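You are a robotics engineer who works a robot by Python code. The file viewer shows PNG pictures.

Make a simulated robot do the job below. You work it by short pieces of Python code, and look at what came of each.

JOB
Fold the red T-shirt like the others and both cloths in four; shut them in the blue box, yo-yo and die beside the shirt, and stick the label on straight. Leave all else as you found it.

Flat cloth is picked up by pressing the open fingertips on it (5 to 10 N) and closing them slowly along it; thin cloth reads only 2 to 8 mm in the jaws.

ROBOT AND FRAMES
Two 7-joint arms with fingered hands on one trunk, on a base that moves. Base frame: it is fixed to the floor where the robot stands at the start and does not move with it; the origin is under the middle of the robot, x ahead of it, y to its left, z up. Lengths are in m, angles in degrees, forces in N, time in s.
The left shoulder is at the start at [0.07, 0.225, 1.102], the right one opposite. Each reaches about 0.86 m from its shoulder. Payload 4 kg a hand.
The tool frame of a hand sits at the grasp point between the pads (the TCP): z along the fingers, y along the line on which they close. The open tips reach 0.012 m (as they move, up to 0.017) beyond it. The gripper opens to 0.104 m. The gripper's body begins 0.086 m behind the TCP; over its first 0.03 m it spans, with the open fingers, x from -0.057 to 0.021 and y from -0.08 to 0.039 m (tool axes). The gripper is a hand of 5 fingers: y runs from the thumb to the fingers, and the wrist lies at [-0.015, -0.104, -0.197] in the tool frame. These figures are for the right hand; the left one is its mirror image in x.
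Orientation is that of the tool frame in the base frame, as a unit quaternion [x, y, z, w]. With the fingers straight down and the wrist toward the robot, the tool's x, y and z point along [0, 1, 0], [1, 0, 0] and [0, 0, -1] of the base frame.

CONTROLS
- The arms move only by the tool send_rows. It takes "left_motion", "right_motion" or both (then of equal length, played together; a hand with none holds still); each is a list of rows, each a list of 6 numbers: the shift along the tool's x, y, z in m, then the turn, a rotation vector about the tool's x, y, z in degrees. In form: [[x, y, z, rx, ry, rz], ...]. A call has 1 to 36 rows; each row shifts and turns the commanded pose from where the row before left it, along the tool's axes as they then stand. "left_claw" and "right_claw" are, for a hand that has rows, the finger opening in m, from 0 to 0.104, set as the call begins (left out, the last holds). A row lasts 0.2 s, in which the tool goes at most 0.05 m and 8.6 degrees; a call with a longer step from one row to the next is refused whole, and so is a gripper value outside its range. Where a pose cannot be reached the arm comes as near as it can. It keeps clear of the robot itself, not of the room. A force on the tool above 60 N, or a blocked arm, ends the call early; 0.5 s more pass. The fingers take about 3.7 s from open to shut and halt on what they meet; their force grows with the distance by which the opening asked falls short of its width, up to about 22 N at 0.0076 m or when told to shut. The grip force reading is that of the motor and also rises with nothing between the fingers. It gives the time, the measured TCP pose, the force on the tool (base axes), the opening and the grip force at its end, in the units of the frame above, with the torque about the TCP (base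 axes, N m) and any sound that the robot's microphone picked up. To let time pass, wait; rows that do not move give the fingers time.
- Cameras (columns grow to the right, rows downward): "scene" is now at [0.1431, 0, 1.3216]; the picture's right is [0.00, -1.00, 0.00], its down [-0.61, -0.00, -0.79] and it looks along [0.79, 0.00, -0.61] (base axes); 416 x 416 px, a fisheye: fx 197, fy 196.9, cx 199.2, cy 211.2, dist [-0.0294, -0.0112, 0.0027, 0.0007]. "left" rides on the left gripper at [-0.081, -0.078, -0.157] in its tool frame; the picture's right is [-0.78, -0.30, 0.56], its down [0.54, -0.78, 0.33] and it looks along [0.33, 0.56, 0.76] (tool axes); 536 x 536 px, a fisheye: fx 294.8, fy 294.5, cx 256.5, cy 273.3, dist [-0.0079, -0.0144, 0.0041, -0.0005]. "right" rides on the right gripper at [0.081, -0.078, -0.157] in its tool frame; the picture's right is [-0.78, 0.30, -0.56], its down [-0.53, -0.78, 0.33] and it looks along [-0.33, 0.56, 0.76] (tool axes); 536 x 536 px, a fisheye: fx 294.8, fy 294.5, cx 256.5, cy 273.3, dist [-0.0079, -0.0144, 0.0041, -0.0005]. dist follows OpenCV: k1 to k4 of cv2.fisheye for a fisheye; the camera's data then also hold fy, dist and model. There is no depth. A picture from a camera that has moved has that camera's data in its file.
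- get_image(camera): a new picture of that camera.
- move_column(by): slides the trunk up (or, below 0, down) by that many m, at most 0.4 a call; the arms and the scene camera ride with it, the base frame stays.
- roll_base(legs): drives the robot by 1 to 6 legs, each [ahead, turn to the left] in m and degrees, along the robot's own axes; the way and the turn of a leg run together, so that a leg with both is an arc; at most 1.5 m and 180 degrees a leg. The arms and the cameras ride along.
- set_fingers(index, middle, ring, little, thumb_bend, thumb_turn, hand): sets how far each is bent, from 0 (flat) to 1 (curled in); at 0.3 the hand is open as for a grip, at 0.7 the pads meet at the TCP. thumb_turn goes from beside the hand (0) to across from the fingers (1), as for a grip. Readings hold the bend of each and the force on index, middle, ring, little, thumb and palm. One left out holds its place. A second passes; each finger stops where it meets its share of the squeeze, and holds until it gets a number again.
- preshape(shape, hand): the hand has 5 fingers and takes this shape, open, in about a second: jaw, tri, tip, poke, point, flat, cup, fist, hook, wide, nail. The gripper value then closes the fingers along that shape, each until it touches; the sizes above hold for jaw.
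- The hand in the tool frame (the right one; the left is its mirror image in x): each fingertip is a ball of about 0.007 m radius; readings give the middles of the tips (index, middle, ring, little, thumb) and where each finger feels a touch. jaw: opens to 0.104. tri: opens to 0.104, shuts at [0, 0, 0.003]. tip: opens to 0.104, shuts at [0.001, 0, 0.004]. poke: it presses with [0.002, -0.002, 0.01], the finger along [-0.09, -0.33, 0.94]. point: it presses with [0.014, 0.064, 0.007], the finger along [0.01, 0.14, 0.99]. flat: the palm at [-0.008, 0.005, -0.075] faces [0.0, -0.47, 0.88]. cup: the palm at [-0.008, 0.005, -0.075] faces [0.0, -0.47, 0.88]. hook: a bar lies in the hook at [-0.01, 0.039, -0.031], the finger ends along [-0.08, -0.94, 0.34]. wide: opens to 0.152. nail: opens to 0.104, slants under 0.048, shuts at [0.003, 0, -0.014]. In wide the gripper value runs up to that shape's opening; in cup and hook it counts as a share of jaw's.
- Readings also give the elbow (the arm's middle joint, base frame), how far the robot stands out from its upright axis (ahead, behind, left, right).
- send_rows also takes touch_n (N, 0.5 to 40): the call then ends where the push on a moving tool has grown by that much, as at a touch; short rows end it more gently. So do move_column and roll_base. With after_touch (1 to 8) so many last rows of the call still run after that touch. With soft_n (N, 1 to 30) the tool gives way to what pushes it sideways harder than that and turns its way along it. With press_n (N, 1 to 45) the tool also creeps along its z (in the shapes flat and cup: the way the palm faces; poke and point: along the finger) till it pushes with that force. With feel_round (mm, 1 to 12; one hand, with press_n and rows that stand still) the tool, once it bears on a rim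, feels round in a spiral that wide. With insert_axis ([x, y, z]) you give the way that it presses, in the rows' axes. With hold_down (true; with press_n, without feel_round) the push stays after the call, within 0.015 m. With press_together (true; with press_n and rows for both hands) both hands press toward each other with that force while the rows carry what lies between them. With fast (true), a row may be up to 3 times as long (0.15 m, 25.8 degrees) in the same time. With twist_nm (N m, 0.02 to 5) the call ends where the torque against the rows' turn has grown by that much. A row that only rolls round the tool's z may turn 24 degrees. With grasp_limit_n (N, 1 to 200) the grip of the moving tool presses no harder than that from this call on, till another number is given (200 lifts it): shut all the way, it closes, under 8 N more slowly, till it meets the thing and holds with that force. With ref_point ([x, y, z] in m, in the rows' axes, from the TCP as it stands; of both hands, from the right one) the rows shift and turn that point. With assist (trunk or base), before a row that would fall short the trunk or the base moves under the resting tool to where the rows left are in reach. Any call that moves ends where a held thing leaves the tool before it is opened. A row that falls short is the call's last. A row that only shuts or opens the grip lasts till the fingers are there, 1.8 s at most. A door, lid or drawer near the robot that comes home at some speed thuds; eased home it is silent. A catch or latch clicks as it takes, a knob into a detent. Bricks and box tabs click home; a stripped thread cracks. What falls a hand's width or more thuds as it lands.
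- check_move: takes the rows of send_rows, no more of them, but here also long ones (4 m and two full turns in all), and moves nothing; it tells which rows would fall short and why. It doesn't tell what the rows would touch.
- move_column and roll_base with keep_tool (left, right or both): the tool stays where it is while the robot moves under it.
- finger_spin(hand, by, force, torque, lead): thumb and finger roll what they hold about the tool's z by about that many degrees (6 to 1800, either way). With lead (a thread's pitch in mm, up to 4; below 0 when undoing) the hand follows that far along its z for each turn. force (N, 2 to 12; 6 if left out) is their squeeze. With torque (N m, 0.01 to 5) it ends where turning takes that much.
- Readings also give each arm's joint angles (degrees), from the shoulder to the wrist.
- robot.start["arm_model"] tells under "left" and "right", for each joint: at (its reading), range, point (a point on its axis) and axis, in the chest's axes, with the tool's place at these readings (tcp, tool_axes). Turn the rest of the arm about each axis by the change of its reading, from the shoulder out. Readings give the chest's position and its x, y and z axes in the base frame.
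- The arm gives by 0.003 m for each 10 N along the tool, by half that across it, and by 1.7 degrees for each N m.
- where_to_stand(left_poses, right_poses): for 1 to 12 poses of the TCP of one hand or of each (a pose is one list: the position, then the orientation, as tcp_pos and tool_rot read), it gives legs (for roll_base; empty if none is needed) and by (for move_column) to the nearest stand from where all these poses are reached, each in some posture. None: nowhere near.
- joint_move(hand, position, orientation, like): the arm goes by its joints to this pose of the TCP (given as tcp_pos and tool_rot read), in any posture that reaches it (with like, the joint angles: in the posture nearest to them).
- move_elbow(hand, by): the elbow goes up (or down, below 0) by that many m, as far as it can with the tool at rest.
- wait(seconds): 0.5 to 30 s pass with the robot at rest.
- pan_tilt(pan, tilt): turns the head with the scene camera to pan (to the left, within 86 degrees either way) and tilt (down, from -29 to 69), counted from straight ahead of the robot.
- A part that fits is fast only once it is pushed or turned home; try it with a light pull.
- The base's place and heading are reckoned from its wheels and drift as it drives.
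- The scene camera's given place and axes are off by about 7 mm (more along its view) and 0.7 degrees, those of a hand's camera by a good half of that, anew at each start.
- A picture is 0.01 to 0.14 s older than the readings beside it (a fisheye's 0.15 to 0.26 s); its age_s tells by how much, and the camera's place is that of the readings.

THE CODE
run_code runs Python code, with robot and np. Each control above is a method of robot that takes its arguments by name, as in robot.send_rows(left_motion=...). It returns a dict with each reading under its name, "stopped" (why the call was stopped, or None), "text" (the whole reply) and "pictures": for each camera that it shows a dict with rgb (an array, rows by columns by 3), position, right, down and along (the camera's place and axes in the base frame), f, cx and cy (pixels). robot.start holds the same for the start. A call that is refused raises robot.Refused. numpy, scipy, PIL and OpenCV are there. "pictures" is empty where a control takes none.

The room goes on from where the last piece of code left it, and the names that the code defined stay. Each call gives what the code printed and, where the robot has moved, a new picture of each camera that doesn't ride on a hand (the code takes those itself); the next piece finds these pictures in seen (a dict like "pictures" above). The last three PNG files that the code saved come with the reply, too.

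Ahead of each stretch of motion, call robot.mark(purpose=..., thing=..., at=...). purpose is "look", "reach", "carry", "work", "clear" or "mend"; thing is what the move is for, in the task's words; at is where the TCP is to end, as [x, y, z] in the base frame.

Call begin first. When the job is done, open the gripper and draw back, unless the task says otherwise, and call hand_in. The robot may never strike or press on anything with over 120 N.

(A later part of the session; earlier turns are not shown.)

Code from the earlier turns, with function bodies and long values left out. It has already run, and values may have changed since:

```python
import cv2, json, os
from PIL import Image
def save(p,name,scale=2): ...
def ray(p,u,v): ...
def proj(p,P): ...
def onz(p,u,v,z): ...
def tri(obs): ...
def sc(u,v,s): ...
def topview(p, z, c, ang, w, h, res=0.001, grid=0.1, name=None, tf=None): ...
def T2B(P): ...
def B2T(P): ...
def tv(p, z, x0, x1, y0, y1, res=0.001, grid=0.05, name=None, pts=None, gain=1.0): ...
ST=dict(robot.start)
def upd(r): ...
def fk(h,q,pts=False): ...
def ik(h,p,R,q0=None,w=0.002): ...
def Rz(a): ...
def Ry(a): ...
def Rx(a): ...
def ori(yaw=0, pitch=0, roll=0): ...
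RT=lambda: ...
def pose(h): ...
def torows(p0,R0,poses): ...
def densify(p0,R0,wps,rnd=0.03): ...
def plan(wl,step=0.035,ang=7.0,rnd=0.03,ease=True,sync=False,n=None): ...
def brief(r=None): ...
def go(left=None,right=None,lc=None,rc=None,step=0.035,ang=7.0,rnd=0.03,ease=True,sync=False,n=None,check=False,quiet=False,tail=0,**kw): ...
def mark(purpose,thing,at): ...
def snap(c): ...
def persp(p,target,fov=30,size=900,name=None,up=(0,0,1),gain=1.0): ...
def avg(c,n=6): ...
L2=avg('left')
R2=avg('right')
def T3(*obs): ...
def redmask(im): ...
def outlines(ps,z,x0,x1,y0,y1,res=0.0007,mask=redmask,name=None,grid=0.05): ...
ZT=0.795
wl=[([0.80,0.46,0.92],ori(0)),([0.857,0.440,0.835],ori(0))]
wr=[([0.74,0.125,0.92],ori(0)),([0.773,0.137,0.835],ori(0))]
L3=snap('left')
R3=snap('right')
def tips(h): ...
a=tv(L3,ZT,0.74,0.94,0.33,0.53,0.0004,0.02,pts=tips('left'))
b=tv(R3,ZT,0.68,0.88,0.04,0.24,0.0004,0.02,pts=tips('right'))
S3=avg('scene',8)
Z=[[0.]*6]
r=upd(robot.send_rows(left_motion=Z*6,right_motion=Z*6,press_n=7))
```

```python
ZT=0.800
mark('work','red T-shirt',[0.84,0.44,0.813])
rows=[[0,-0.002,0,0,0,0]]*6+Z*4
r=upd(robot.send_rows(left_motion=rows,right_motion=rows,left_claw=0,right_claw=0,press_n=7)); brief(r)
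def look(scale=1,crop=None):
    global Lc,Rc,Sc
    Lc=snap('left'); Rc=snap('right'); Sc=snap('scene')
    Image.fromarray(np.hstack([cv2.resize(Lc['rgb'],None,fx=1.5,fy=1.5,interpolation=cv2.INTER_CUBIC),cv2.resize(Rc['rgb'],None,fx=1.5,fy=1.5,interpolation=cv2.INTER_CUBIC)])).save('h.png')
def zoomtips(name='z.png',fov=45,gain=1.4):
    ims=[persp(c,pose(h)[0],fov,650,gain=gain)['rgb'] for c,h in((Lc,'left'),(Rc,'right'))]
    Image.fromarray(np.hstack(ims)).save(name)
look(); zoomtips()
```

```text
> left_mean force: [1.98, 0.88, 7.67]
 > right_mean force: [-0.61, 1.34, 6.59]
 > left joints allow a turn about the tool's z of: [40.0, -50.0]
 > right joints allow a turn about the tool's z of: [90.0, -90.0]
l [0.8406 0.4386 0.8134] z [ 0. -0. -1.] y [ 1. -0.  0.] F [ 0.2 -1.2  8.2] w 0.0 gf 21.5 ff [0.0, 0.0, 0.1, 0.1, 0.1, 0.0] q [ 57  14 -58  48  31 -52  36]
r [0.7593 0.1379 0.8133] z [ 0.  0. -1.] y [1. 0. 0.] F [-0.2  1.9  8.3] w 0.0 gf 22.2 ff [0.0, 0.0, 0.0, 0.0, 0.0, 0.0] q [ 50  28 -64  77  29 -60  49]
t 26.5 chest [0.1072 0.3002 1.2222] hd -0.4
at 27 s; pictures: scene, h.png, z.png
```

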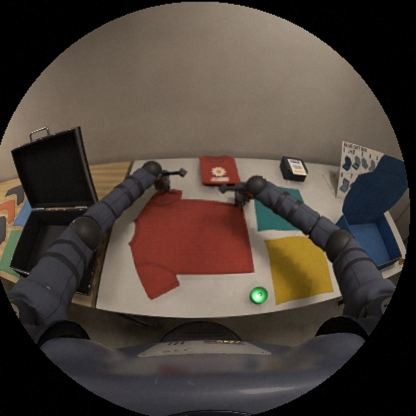

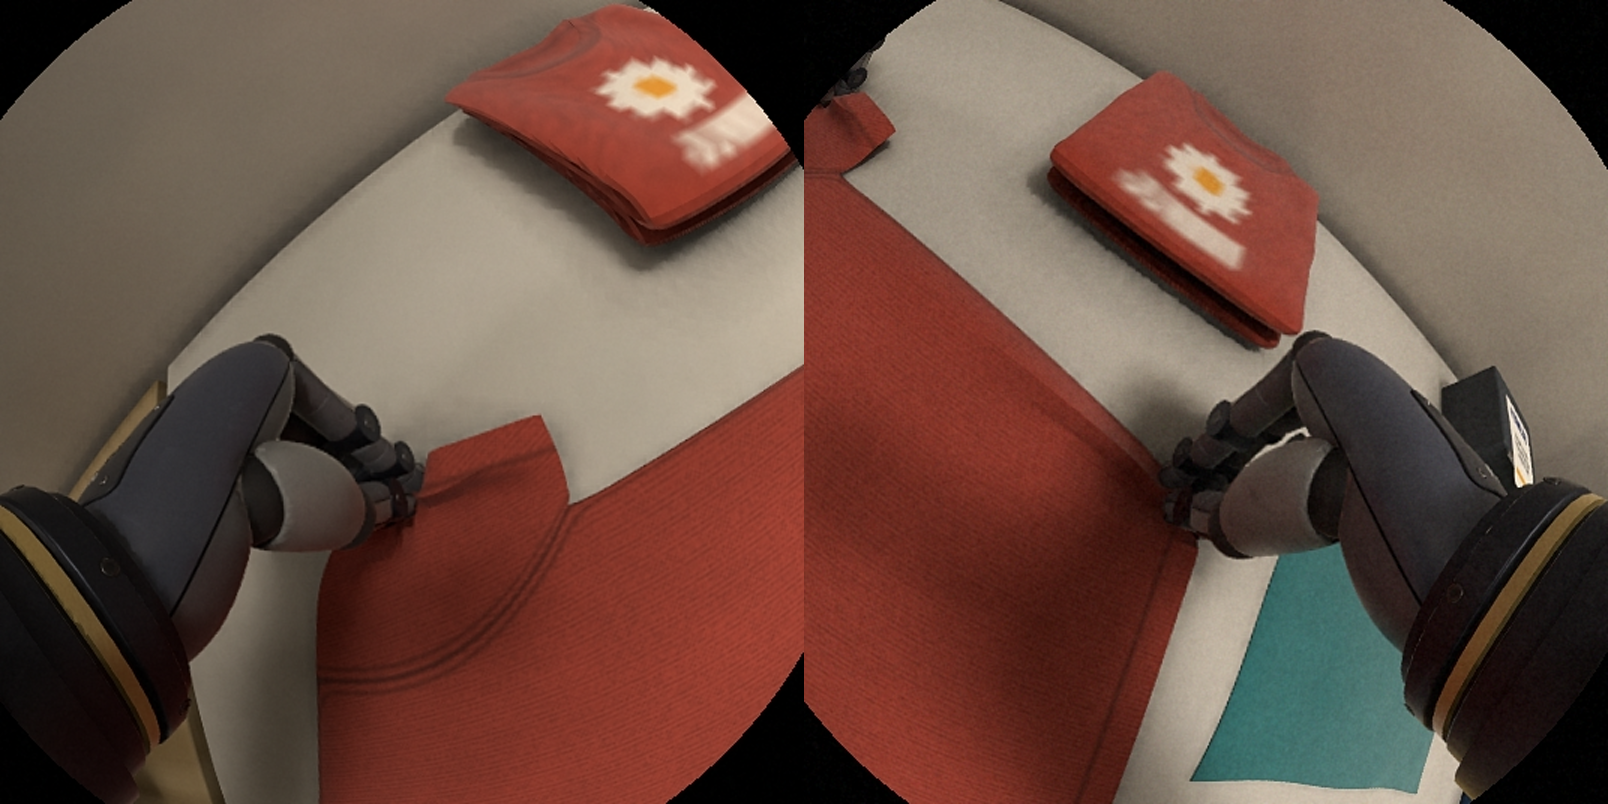

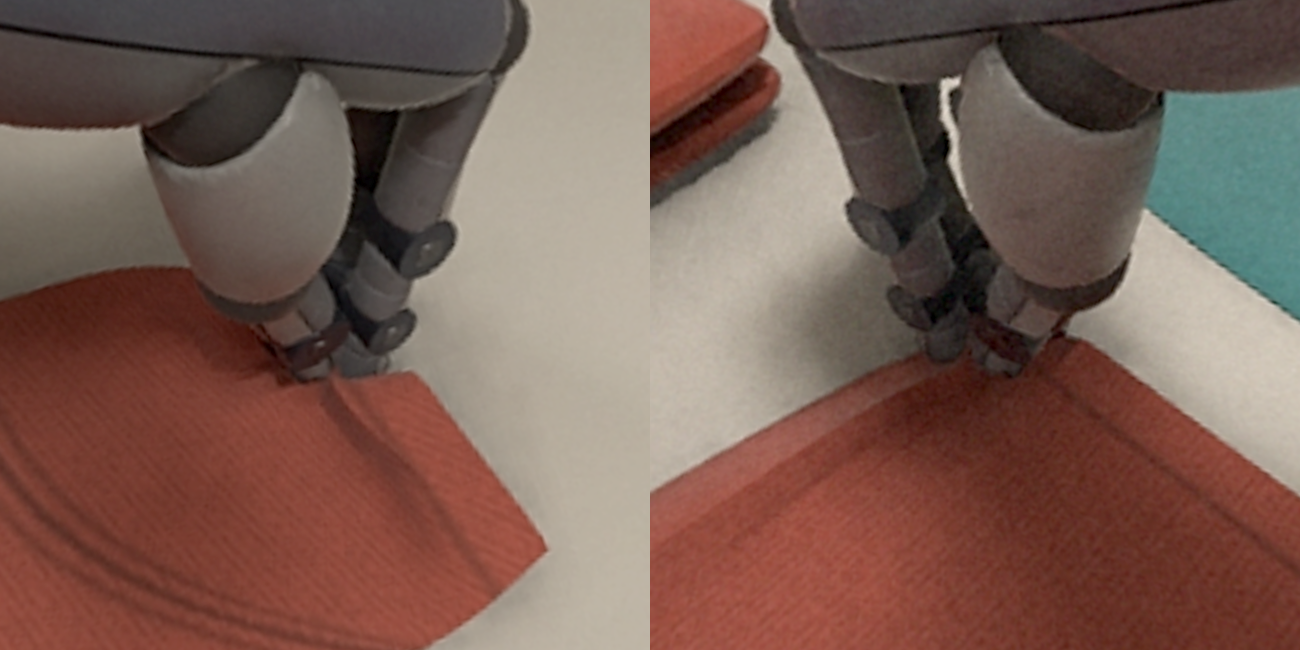

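```python
r=go(left=[([0.832,0.439,0.85],ori(0,3))],right=[([0.752,0.138,0.838],ori(0,3))],step=0.012)
look(); zoomtips(fov=60)
```

```text
> left joints allow a turn about the tool's z of: [60.0, -60.0]
 > right joints allow a turn about the tool's z of: [110.0, -100.0]
l [0.8318 0.4405 0.8459] z [ 0.04  0.   -1.  ] y [1.   0.   0.04] F [ 0.6  0.2 -1.1] w 0.0 gf 22.2 ff [0.1, 0.0, 0.0, 0.1, 0.0, 0.0] q [ 56  18 -58  61  28 -58  40]
r [0.7519 0.1371 0.8324] z [ 0.05  0.   -1.  ] y [ 1.   -0.    0.05] F [0.1 0.5 0.4] w 0.0 gf 21.6 ff [0.1, 0.1, 0.0, 0.0, 0.1, 0.1] q [ 49  31 -63  84  26 -62  52]
t 28.7 chest [0.1092 0.3004 1.2222] hd -0.4
at 29 s; pictures: scene, h.png, z.png
```

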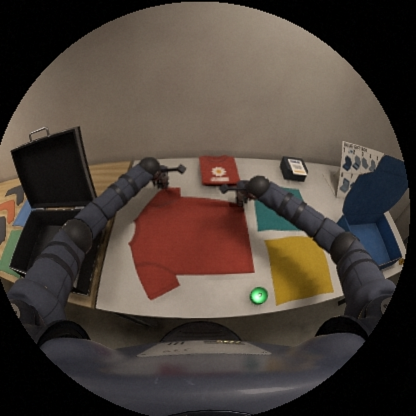

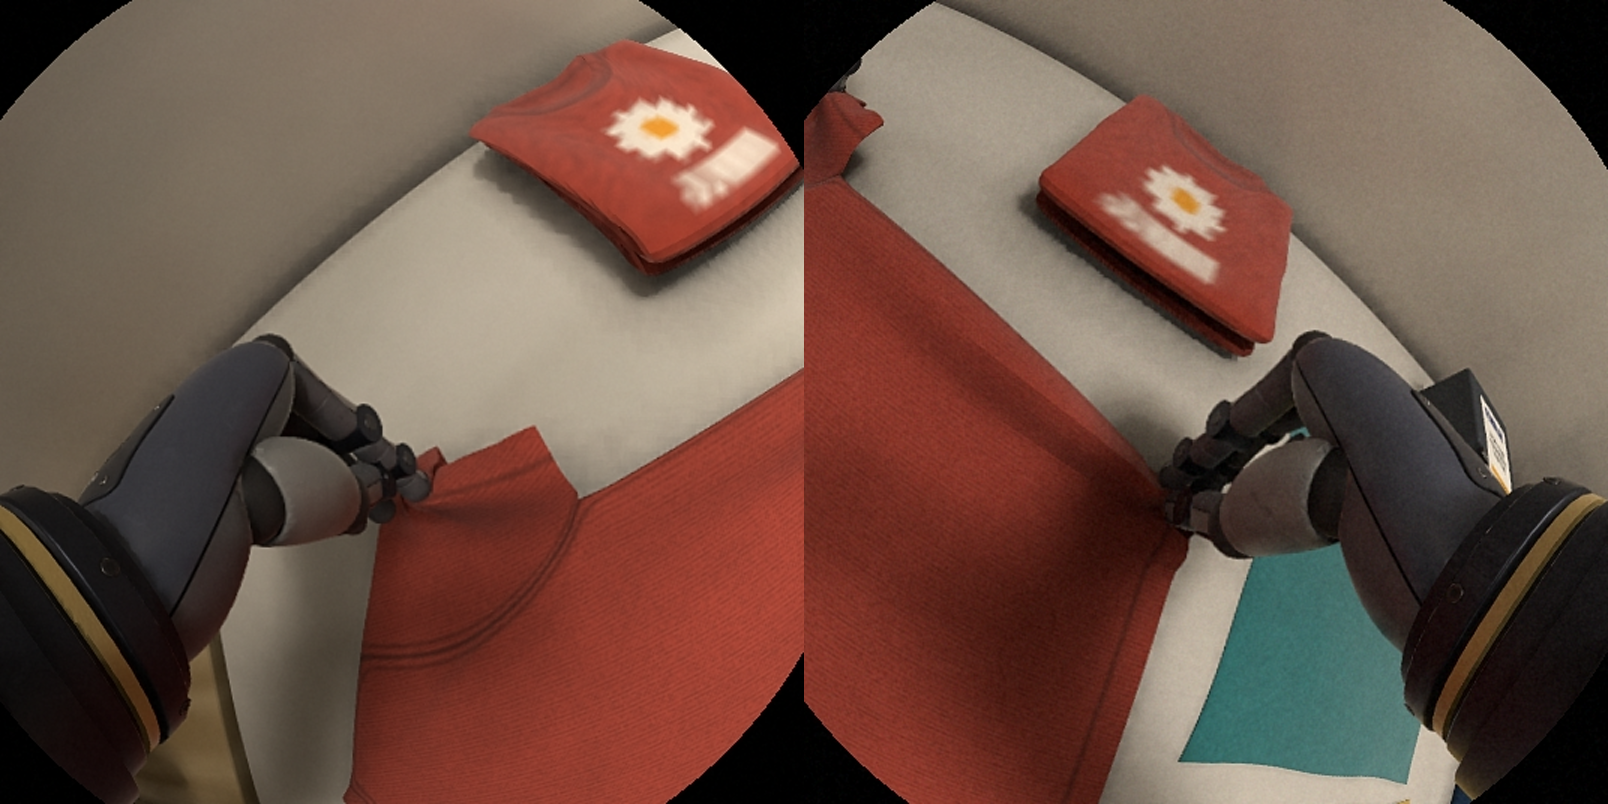

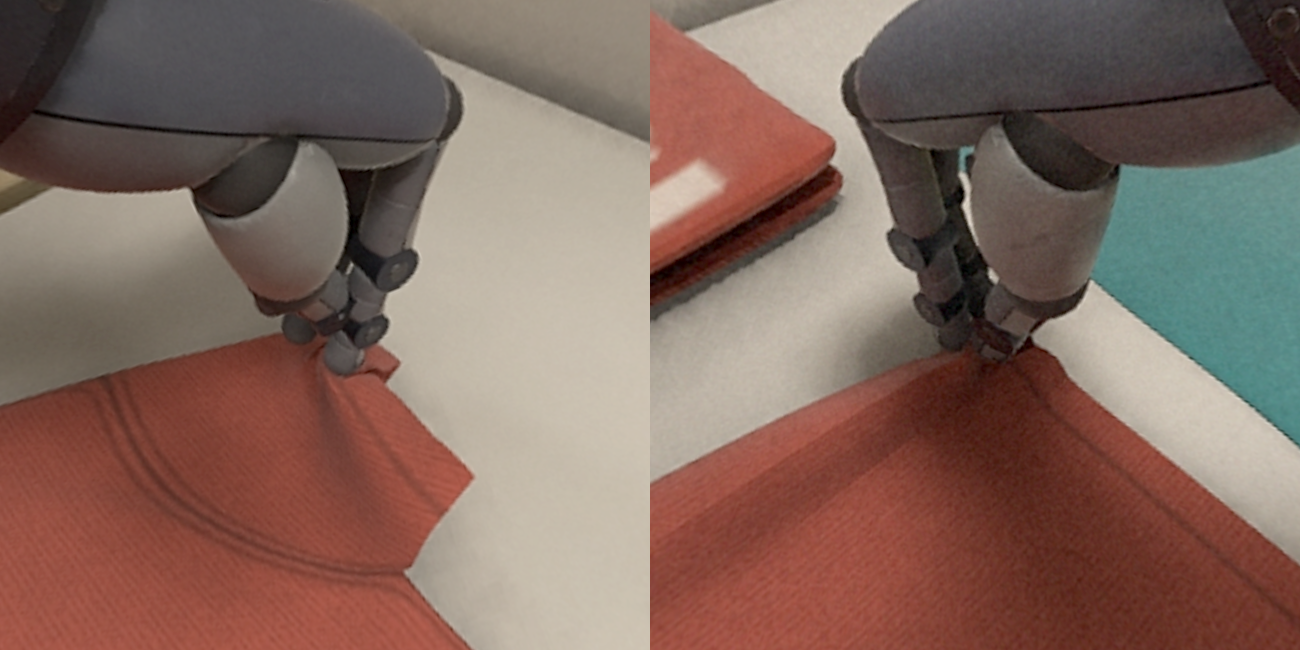

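```python
print(ST['left_fingertips'],ST['right_fingertips'],ST['left_bend'],ST['right_bend'])
r=go(left=[([0.79,0.44,0.89],ori(0,8)),([0.72,0.44,0.905],ori(0,14))],right=[([0.74,0.138,0.85],ori(0,8)),([0.715,0.138,0.857],ori(0,14))],step=0.02,sync=True)
look(); zoomtips(fov=70)
```

```text
[[-0.0081, -0.0003, 0.0034], [0.0133, -0.002, 0.003], [0.0275, -0.0008, 0.0011], [0.0422, 0.002, -0.0111], [0.0026, 0.0102, -0.0011]] [[0.0053, 0.0045, 0.0055], [-0.0098, 0.004, 0.0043], [-0.0279, 0.0004, 0.0006], [-0.0427, 0.0006, -0.012], [-0.001, -0.0068, 0.0042]] [0.71, 0.72, 0.72, 0.72, 0.7, 1.0] [0.69, 0.7, 0.72, 0.72, 0.7, 1.0]
 > left joints allow a turn about the tool's z of: [210.0, -90.0]
 > right joints allow a turn about the tool's z of: [120.0, -210.0]
l [0.7205 0.4403 0.9044] z [ 0.25  0.   -0.97] y [ 0.97 -0.    0.25] F [ 2.6 -0.8 -0.6] w 0.0 gf 3.2 ff [0.1, 0.0, 0.0, 0.0, 0.0, 0.1] q [ 44  35 -57 104  12 -71  59]
r [0.7155 0.137  0.8571] z [ 0.24 -0.   -0.97] y [ 0.97 -0.    0.24] F [ 0.1 -0.6  0.2] w 0.0 gf 22.1 ff [0.1, 0.0, 0.1, 0.0, 0.0, 0.0] q [ 42  38 -62 101   9 -63  63]
t 31.1 chest [0.1094 0.3003 1.2217] hd -0.4
at 32 s; pictures: scene, h.png, z.png
```

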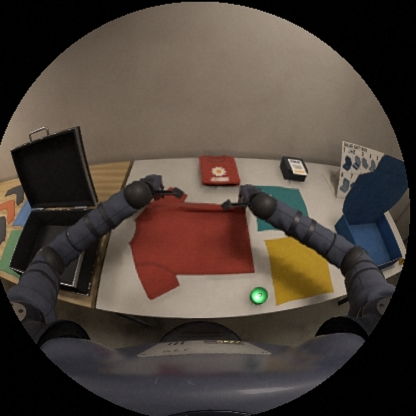

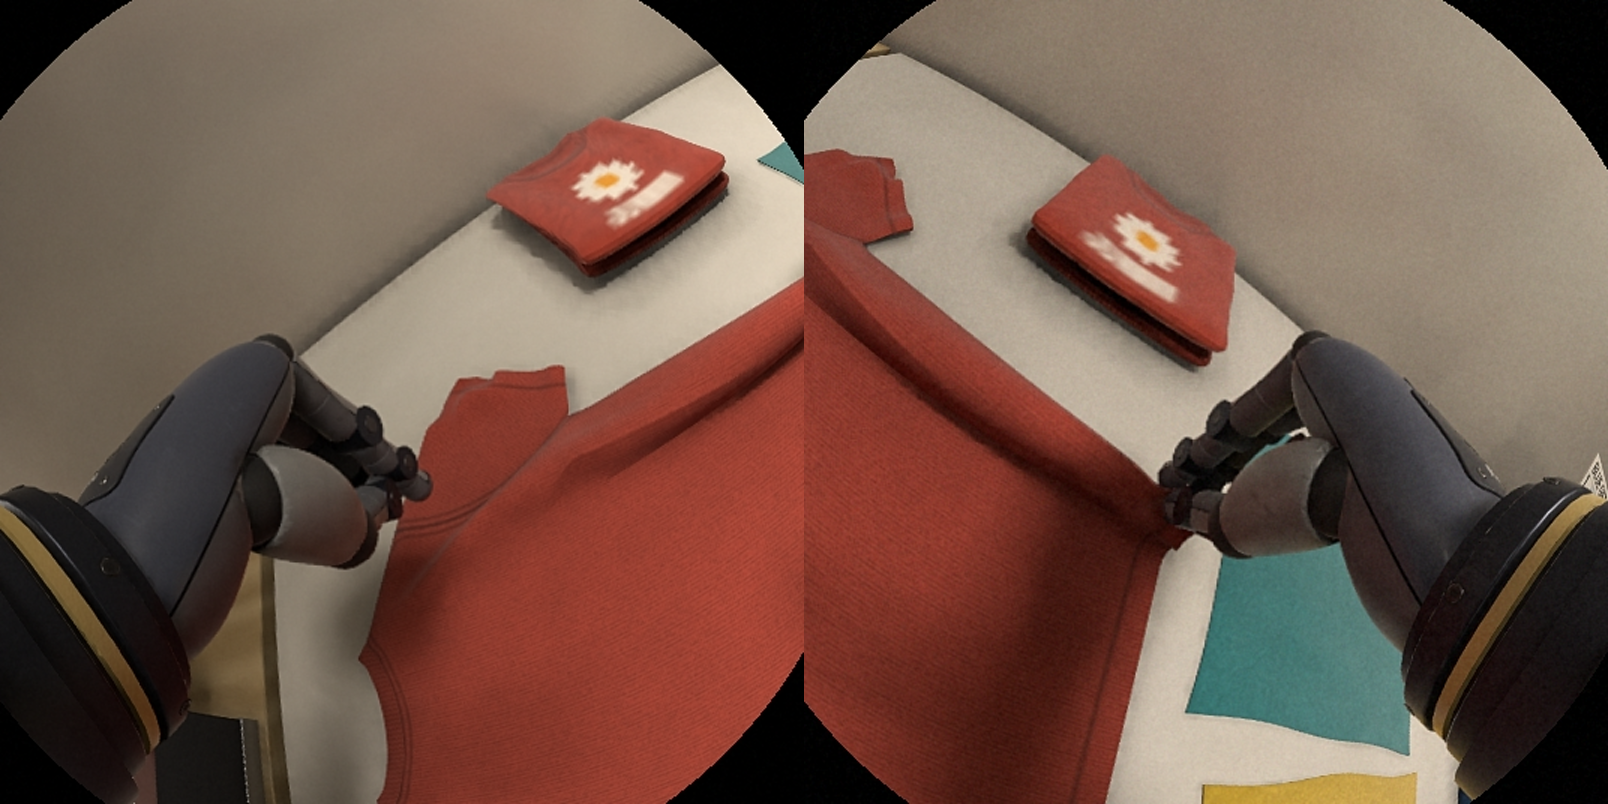

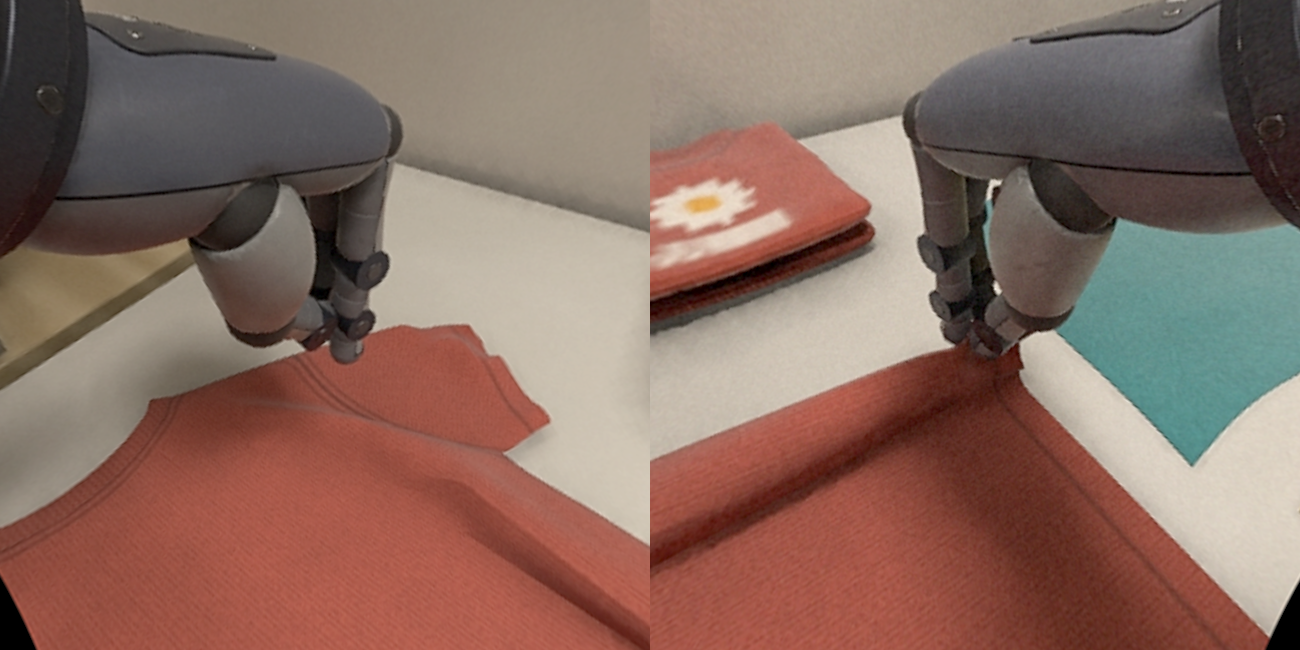

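```python
Lc=avg('left',4);Rc=avg('right',4)
a=tv(Lc,0.803,0.6,0.95,0.25,0.6,0.0005,0.05,gain=1.3); b=tv(Rc,0.803,0.6,0.95,0.25,0.6,0.0005,0.05,gain=1.3)
Image.fromarray(np.hstack([a[:700,:700],b[:700,:700]])).save('t.png')
c=persp(Lc,[0.84,0.42,0.8],28,700,gain=1.5)['rgb'];d=persp(Rc,[0.84,0.42,0.8],22,700,gain=1.5)['rgb']
Image.fromarray(np.hstack([c,d])).save('z.png')
print(ST['left_fingertips'],ST['right_fingertips'])
```

```text
[[-0.0079, -0.001, 0.0028], [0.0121, -0.0011, 0.0027], [0.0271, 0.0026, 0.0005], [0.0421, 0.0059, -0.0123], [0.0008, 0.0043, -0.0044]] [[0.0053, 0.0045, 0.0055], [-0.0098, 0.004, 0.0043], [-0.0279, 0.0004, 0.0006], [-0.0427, 0.0006, -0.012], [-0.001, -0.0068, 0.0042]]
at 32 s; pictures: t.png, z.png
```

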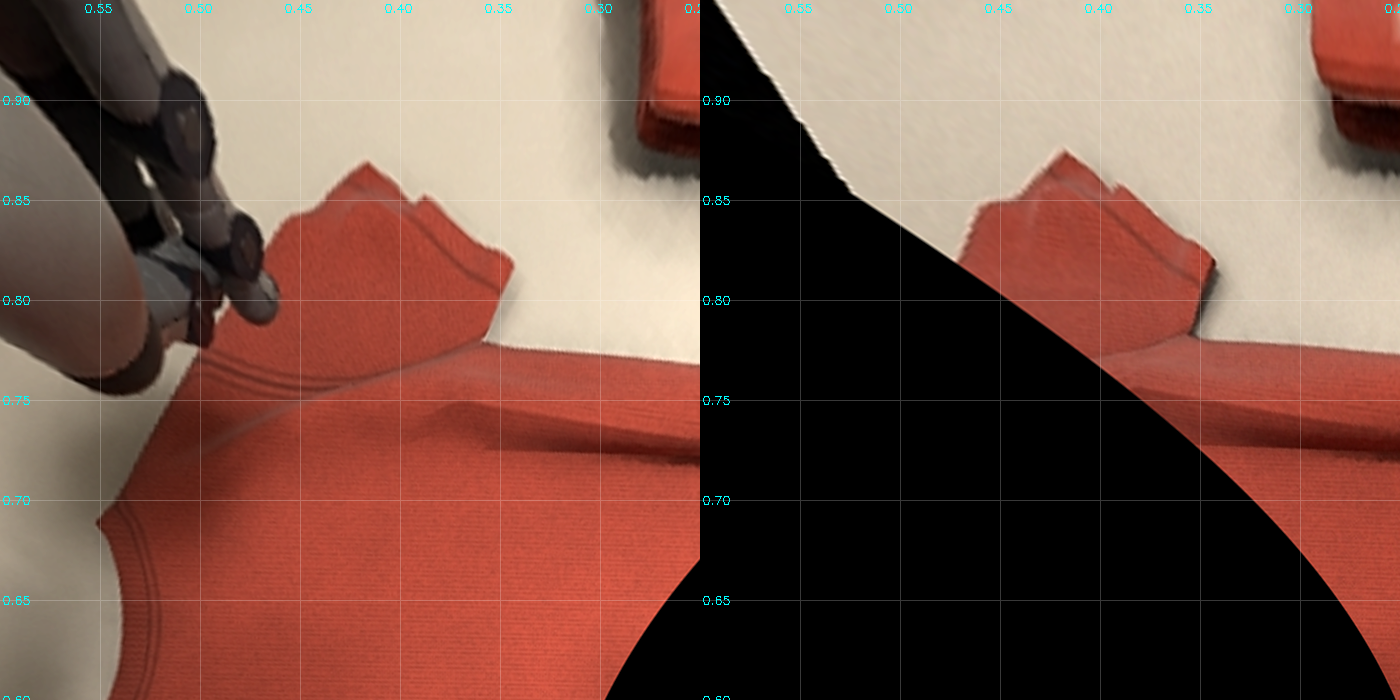

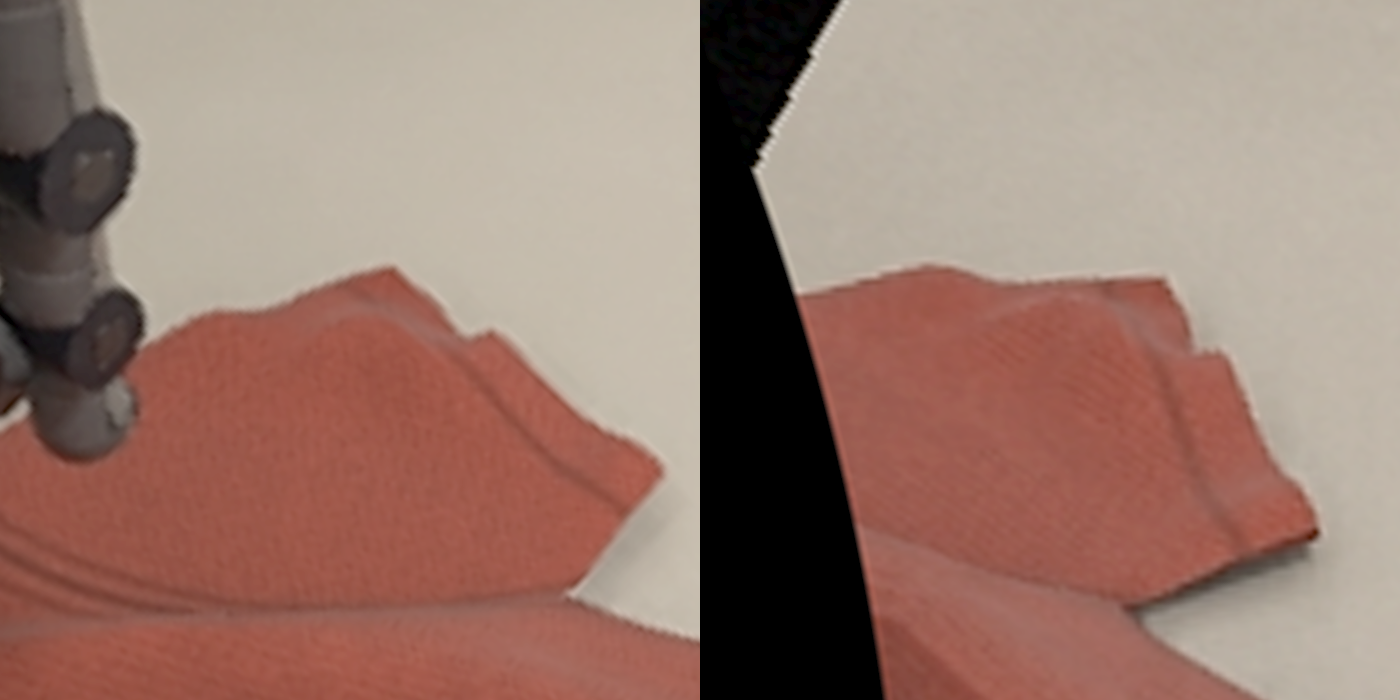

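```python
mark('mend','red T-shirt',[0.838,0.414,0.813])
r=go(left=[([0.80,0.425,0.875],ori(0,4)),([0.838,0.414,0.84],ori(0)),([0.838,0.414,0.816],ori(0))],lc=0.028,step=0.02,rnd=0.02)
r=upd(robot.send_rows(left_motion=Z*5,press_n=6)); brief(r)
print(tips('left'))
rows=[[0,-0.0015,0,0,0,0]]*6+Z*4
r=upd(robot.send_rows(left_motion=rows,left_claw=0,press_n=6,grasp_limit_n=8)); brief(r)
print(ST['left_fingertips'])
look(); zoomtips(fov=50)
```

```text
> left joints allow a turn about the tool's z of: [50.0, -50.0]
l [0.8379 0.4138 0.8159] z [ 0.  0. -1.] y [ 1. -0.  0.] F [1.8 0.4 0.2] w 0.0287 gf 0.0 ff [0.1, 0.1, 0.0, 0.0, 0.0, 0.0] q [ 57  12 -58  49  28 -54  38]
r [0.7155 0.1373 0.857 ] z [ 0.24 -0.   -0.97] y [ 0.97 -0.    0.24] F [ 0.1 -0.5  0.1] w 0.0 gf 22.2 ff [0.0, 0.0, 0.0, 0.0, 0.1, 0.0] q [ 42  38 -62 101   9 -63  63]
t 34.4 chest [0.1093 0.3002 1.2222] hd -0.4
 > left_mean force: [-0.41, 0.79, 4.11]
 > right_mean force: [0.27, -0.33, -0.1]
 > left joints allow a turn about the tool's z of: [40.0, -40.0]
l [0.8381 0.4134 0.8135] z [ 0. -0. -1.] y [ 1. -0.  0.] F [0.1 0.9 5.5] w 0.0267 gf 0.1 ff [0.0, 0.0, 0.0, 0.1, 0.1, 0.0] q [ 57  11 -58  49  28 -54  38]
r [0.7149 0.1372 0.8573] z [ 0.24 -0.   -0.97] y [ 0.97 -0.    0.24] F [-0.1 -0.4 -0.2] w 0.0 gf 21.9 ff [0.0, 0.0, 0.0, 0.2, 0.1, 0.1] q [ 42  38 -62 101   9 -63  63]
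t 35.8 chest [0.1085 0.3003 1.2222] hd -0.4
[[0.8586 0.4073 0.8097]
 [0.8593 0.4236 0.8101]
 [0.8592 0.4411 0.8137]
 [0.8623 0.4571 0.8262]
 [0.8165 0.4141 0.81  ]]
 > left_mean force: [1.89, 1.79, 6.66]
 > right_mean force: [0.2, -0.41, -0.22]
 > left joints allow a turn about the tool's z of: [50.0, -50.0]
l [0.8298 0.4123 0.8137] z [ 0.01  0.   -1.  ] y [ 1.   -0.    0.01] F [1.9 0.1 6.7] w 0.0 gf 8.3 ff [0.0, 0.0, 0.0, 0.0, 0.0, 0.0] q [ 55  13 -58  52  27 -55  40]
r [0.7149 0.1371 0.8574] z [ 0.24 -0.   -0.97] y [ 0.97 -0.    0.24] F [-0.1 -0.4 -0.2] w 0.0 gf 22.2 ff [0.0, 0.0, 0.1, 0.0, 0.0, 0.0] q [ 42  38 -62 101   9 -63  63]
t 38.0 chest [0.1086 0.3    1.2222] hd -0.4
[[-0.0058, 0.0042, 0.0049], [0.0104, 0.0031, 0.0045], [0.028, -0.0011, 0.0003], [0.0431, 0.0025, -0.0118], [0.0008, -0.0085, 0.0046]]
at 38 s; pictures: scene, h.png, z.png
```

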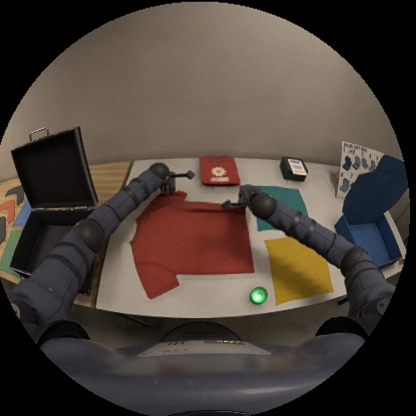

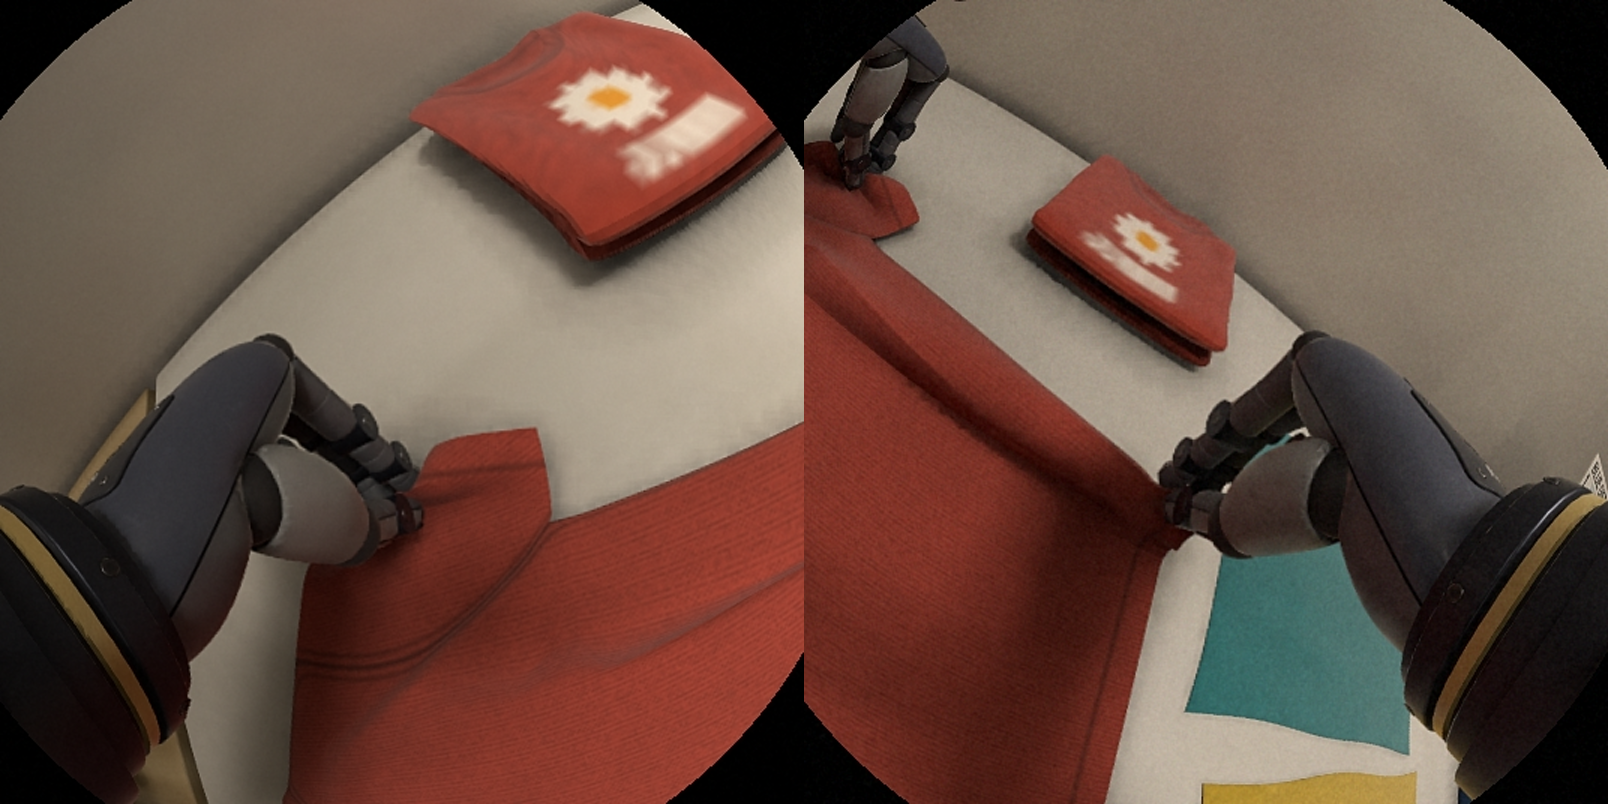

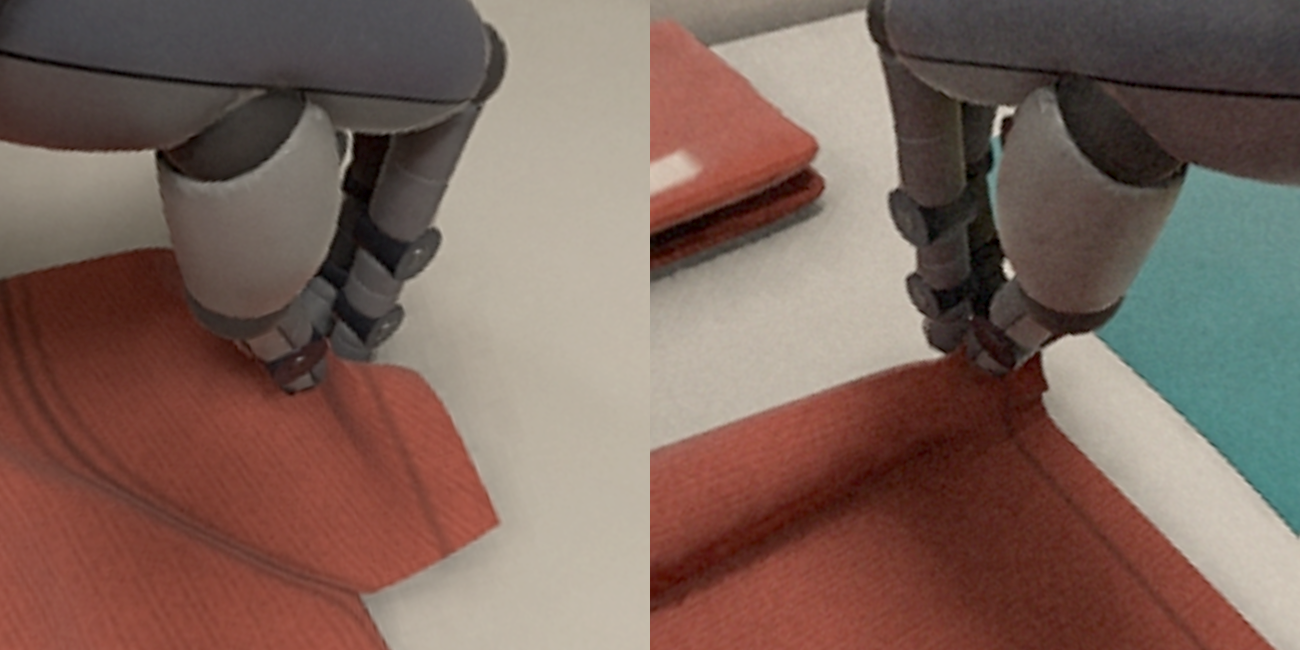

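```python
mark('work','red T-shirt',[0.72,0.438,0.925])
r=go(left=[([0.825,0.418,0.86],ori(0,3)),([0.785,0.43,0.912],ori(0,10)),([0.72,0.438,0.93],ori(0,18))],step=0.02)
print(ST['left_fingertips'])
look(); zoomtips(fov=70)
```

```text
> left joints allow a turn about the tool's z of: [220.0, -90.0]
l [0.7196 0.4382 0.9267] z [ 0.31 -0.   -0.95] y [0.95 0.   0.31] F [ 0.9 -1.6 -0.5] w 0.0 gf 8.1 ff [0.0, 0.0, 0.0, 0.0, 0.0, 0.0] q [ 43  35 -55 108   9 -72  60]
r [0.7155 0.1373 0.857 ] z [ 0.24 -0.   -0.97] y [ 0.97 -0.    0.24] F [0.5 0.2 1.3] w 0.0 gf 22.2 ff [0.0, 0.0, 0.1, 0.1, 0.1, 0.0] q [ 42  38 -62 101   9 -63  63]
t 40.7 chest [0.1093 0.3002 1.2224] hd -0.4
[[-0.0058, 0.0042, 0.0049], [0.0104, 0.0031, 0.0045], [0.028, -0.0015, 0.0], [0.0431, 0.0025, -0.0118], [0.0008, -0.0085, 0.0046]]
at 41 s; pictures: scene, h.png, z.png
```

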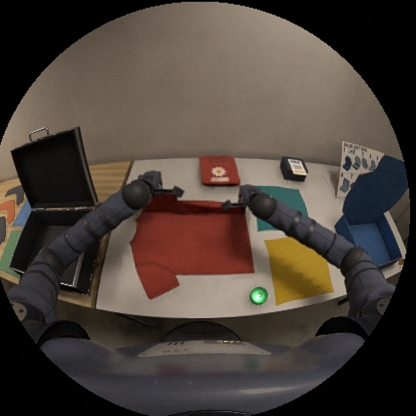

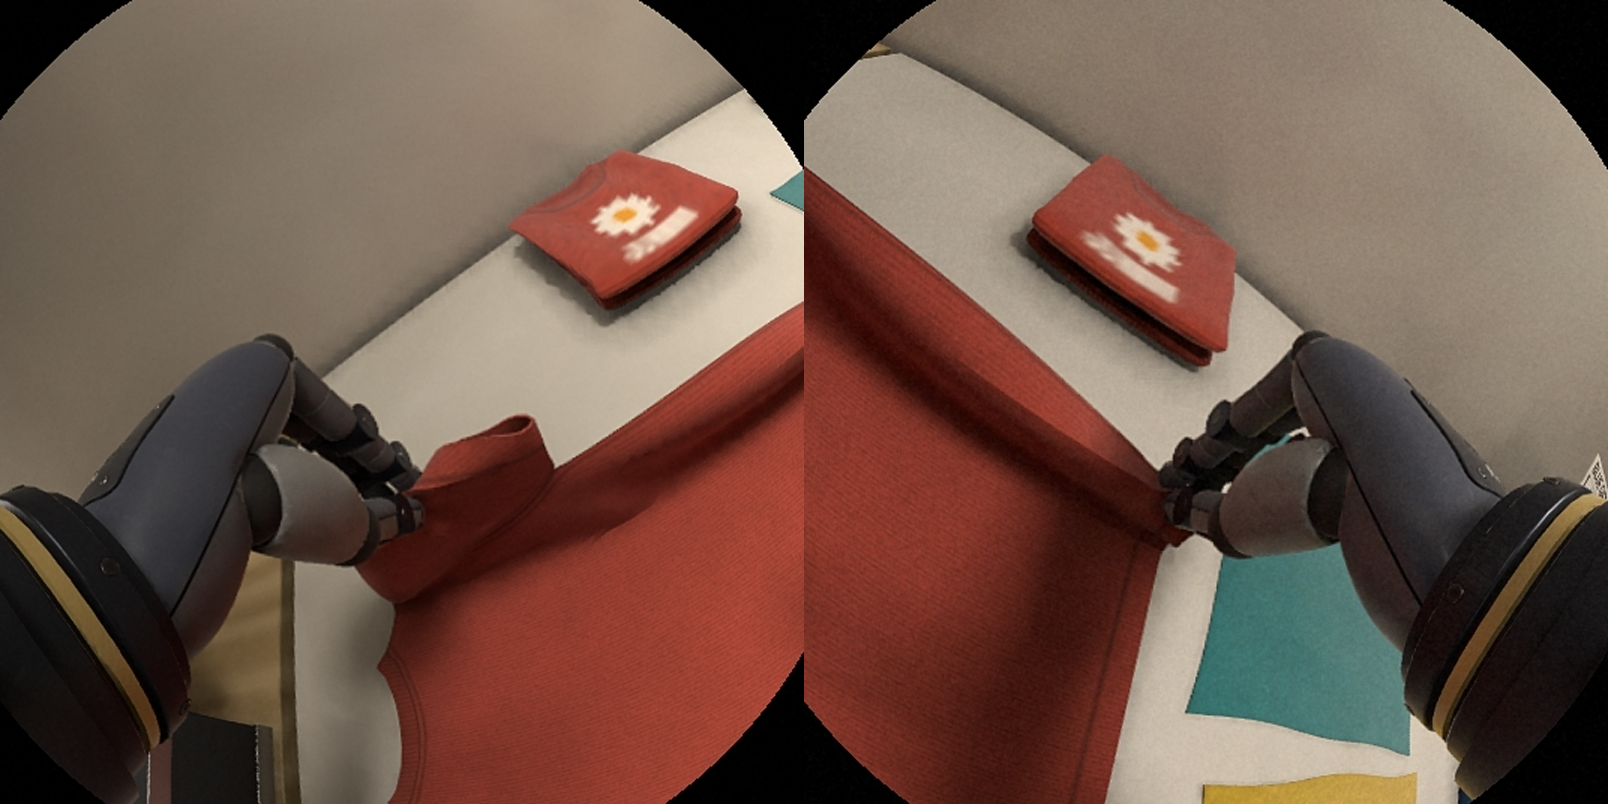

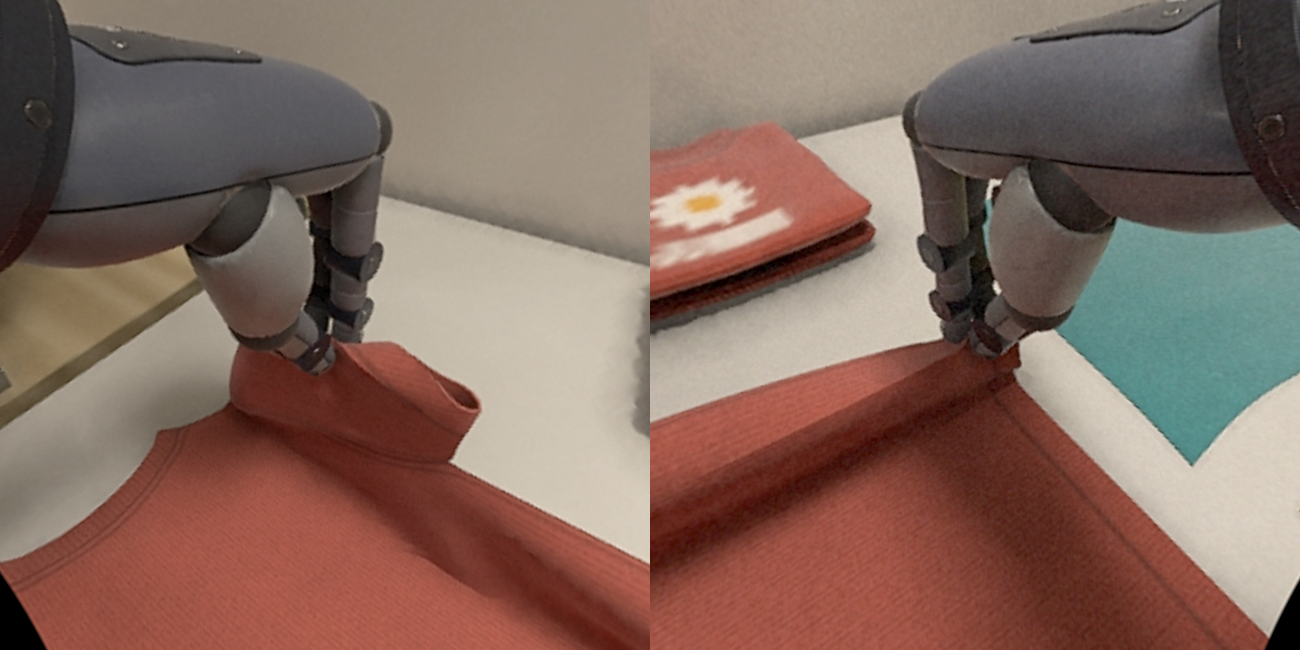

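```python
mark('work','red T-shirt',[0.59,0.438,0.835])
wl=[([0.65,0.44,0.91],ori(0,27)),([0.61,0.44,0.875],ori(0,33)),([0.59,0.44,0.84],ori(0,36))]
wr=[([0.695,0.134,0.853],ori(0,24)),([0.68,0.132,0.843],ori(0,31)),([0.672,0.132,0.832],ori(0,36))]
go(left=wl,right=wr,check=True)
r=go(left=wl,right=wr,step=0.018,sync=True)
look(); zoomtips(fov=80)
tv(Sc,0.805,0.3,0.95,0.0,0.66,0.0008,name='t.png',gain=1.3);
```

```text
7 rows: every row is in reach
left fingertips at the last pose, as now bent (base frame): [[0.127, 0.727, 0.839], [0.114, 0.738, 0.839], [0.098, 0.746, 0.84], [0.084, 0.754, 0.852], [0.114, 0.724, 0.832]]
right fingertips at the last pose, as now bent (base frame): [[0.391, 0.57, 0.831], [0.403, 0.559, 0.831], [0.411, 0.542, 0.831], [0.416, 0.527, 0.842], [0.389, 0.559, 0.825]]
 > left joints allow a turn about the tool's z of: [110.0, -120.0]
 > right joints allow a turn about the tool's z of: [120.0, -110.0]
l [0.5897 0.4402 0.8408] z [ 0.59 -0.   -0.81] y [ 0.81 -0.    0.59] F [ 1.2 -1.8  0.6] w 0.0 gf 7.9 ff [0.0, 0.1, 0.0, 0.0, 0.1, 0.0] q [ 15  42 -64 119 -42 -66  87]
r [0.6714 0.1326 0.8326] z [ 0.59  0.01 -0.81] y [0.81 0.   0.59] F [-2.2 -0.8  2.5] w 0.0 gf 21.7 ff [0.0, 0.0, 0.0, 0.0, 0.0, 0.0] q [ 22  40 -60 106 -35 -54  86]
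t 43.9 chest [0.1093 0.3004 1.2227] hd -0.4
at 45 s; pictures: scene, h.png, z.png, t.png
```

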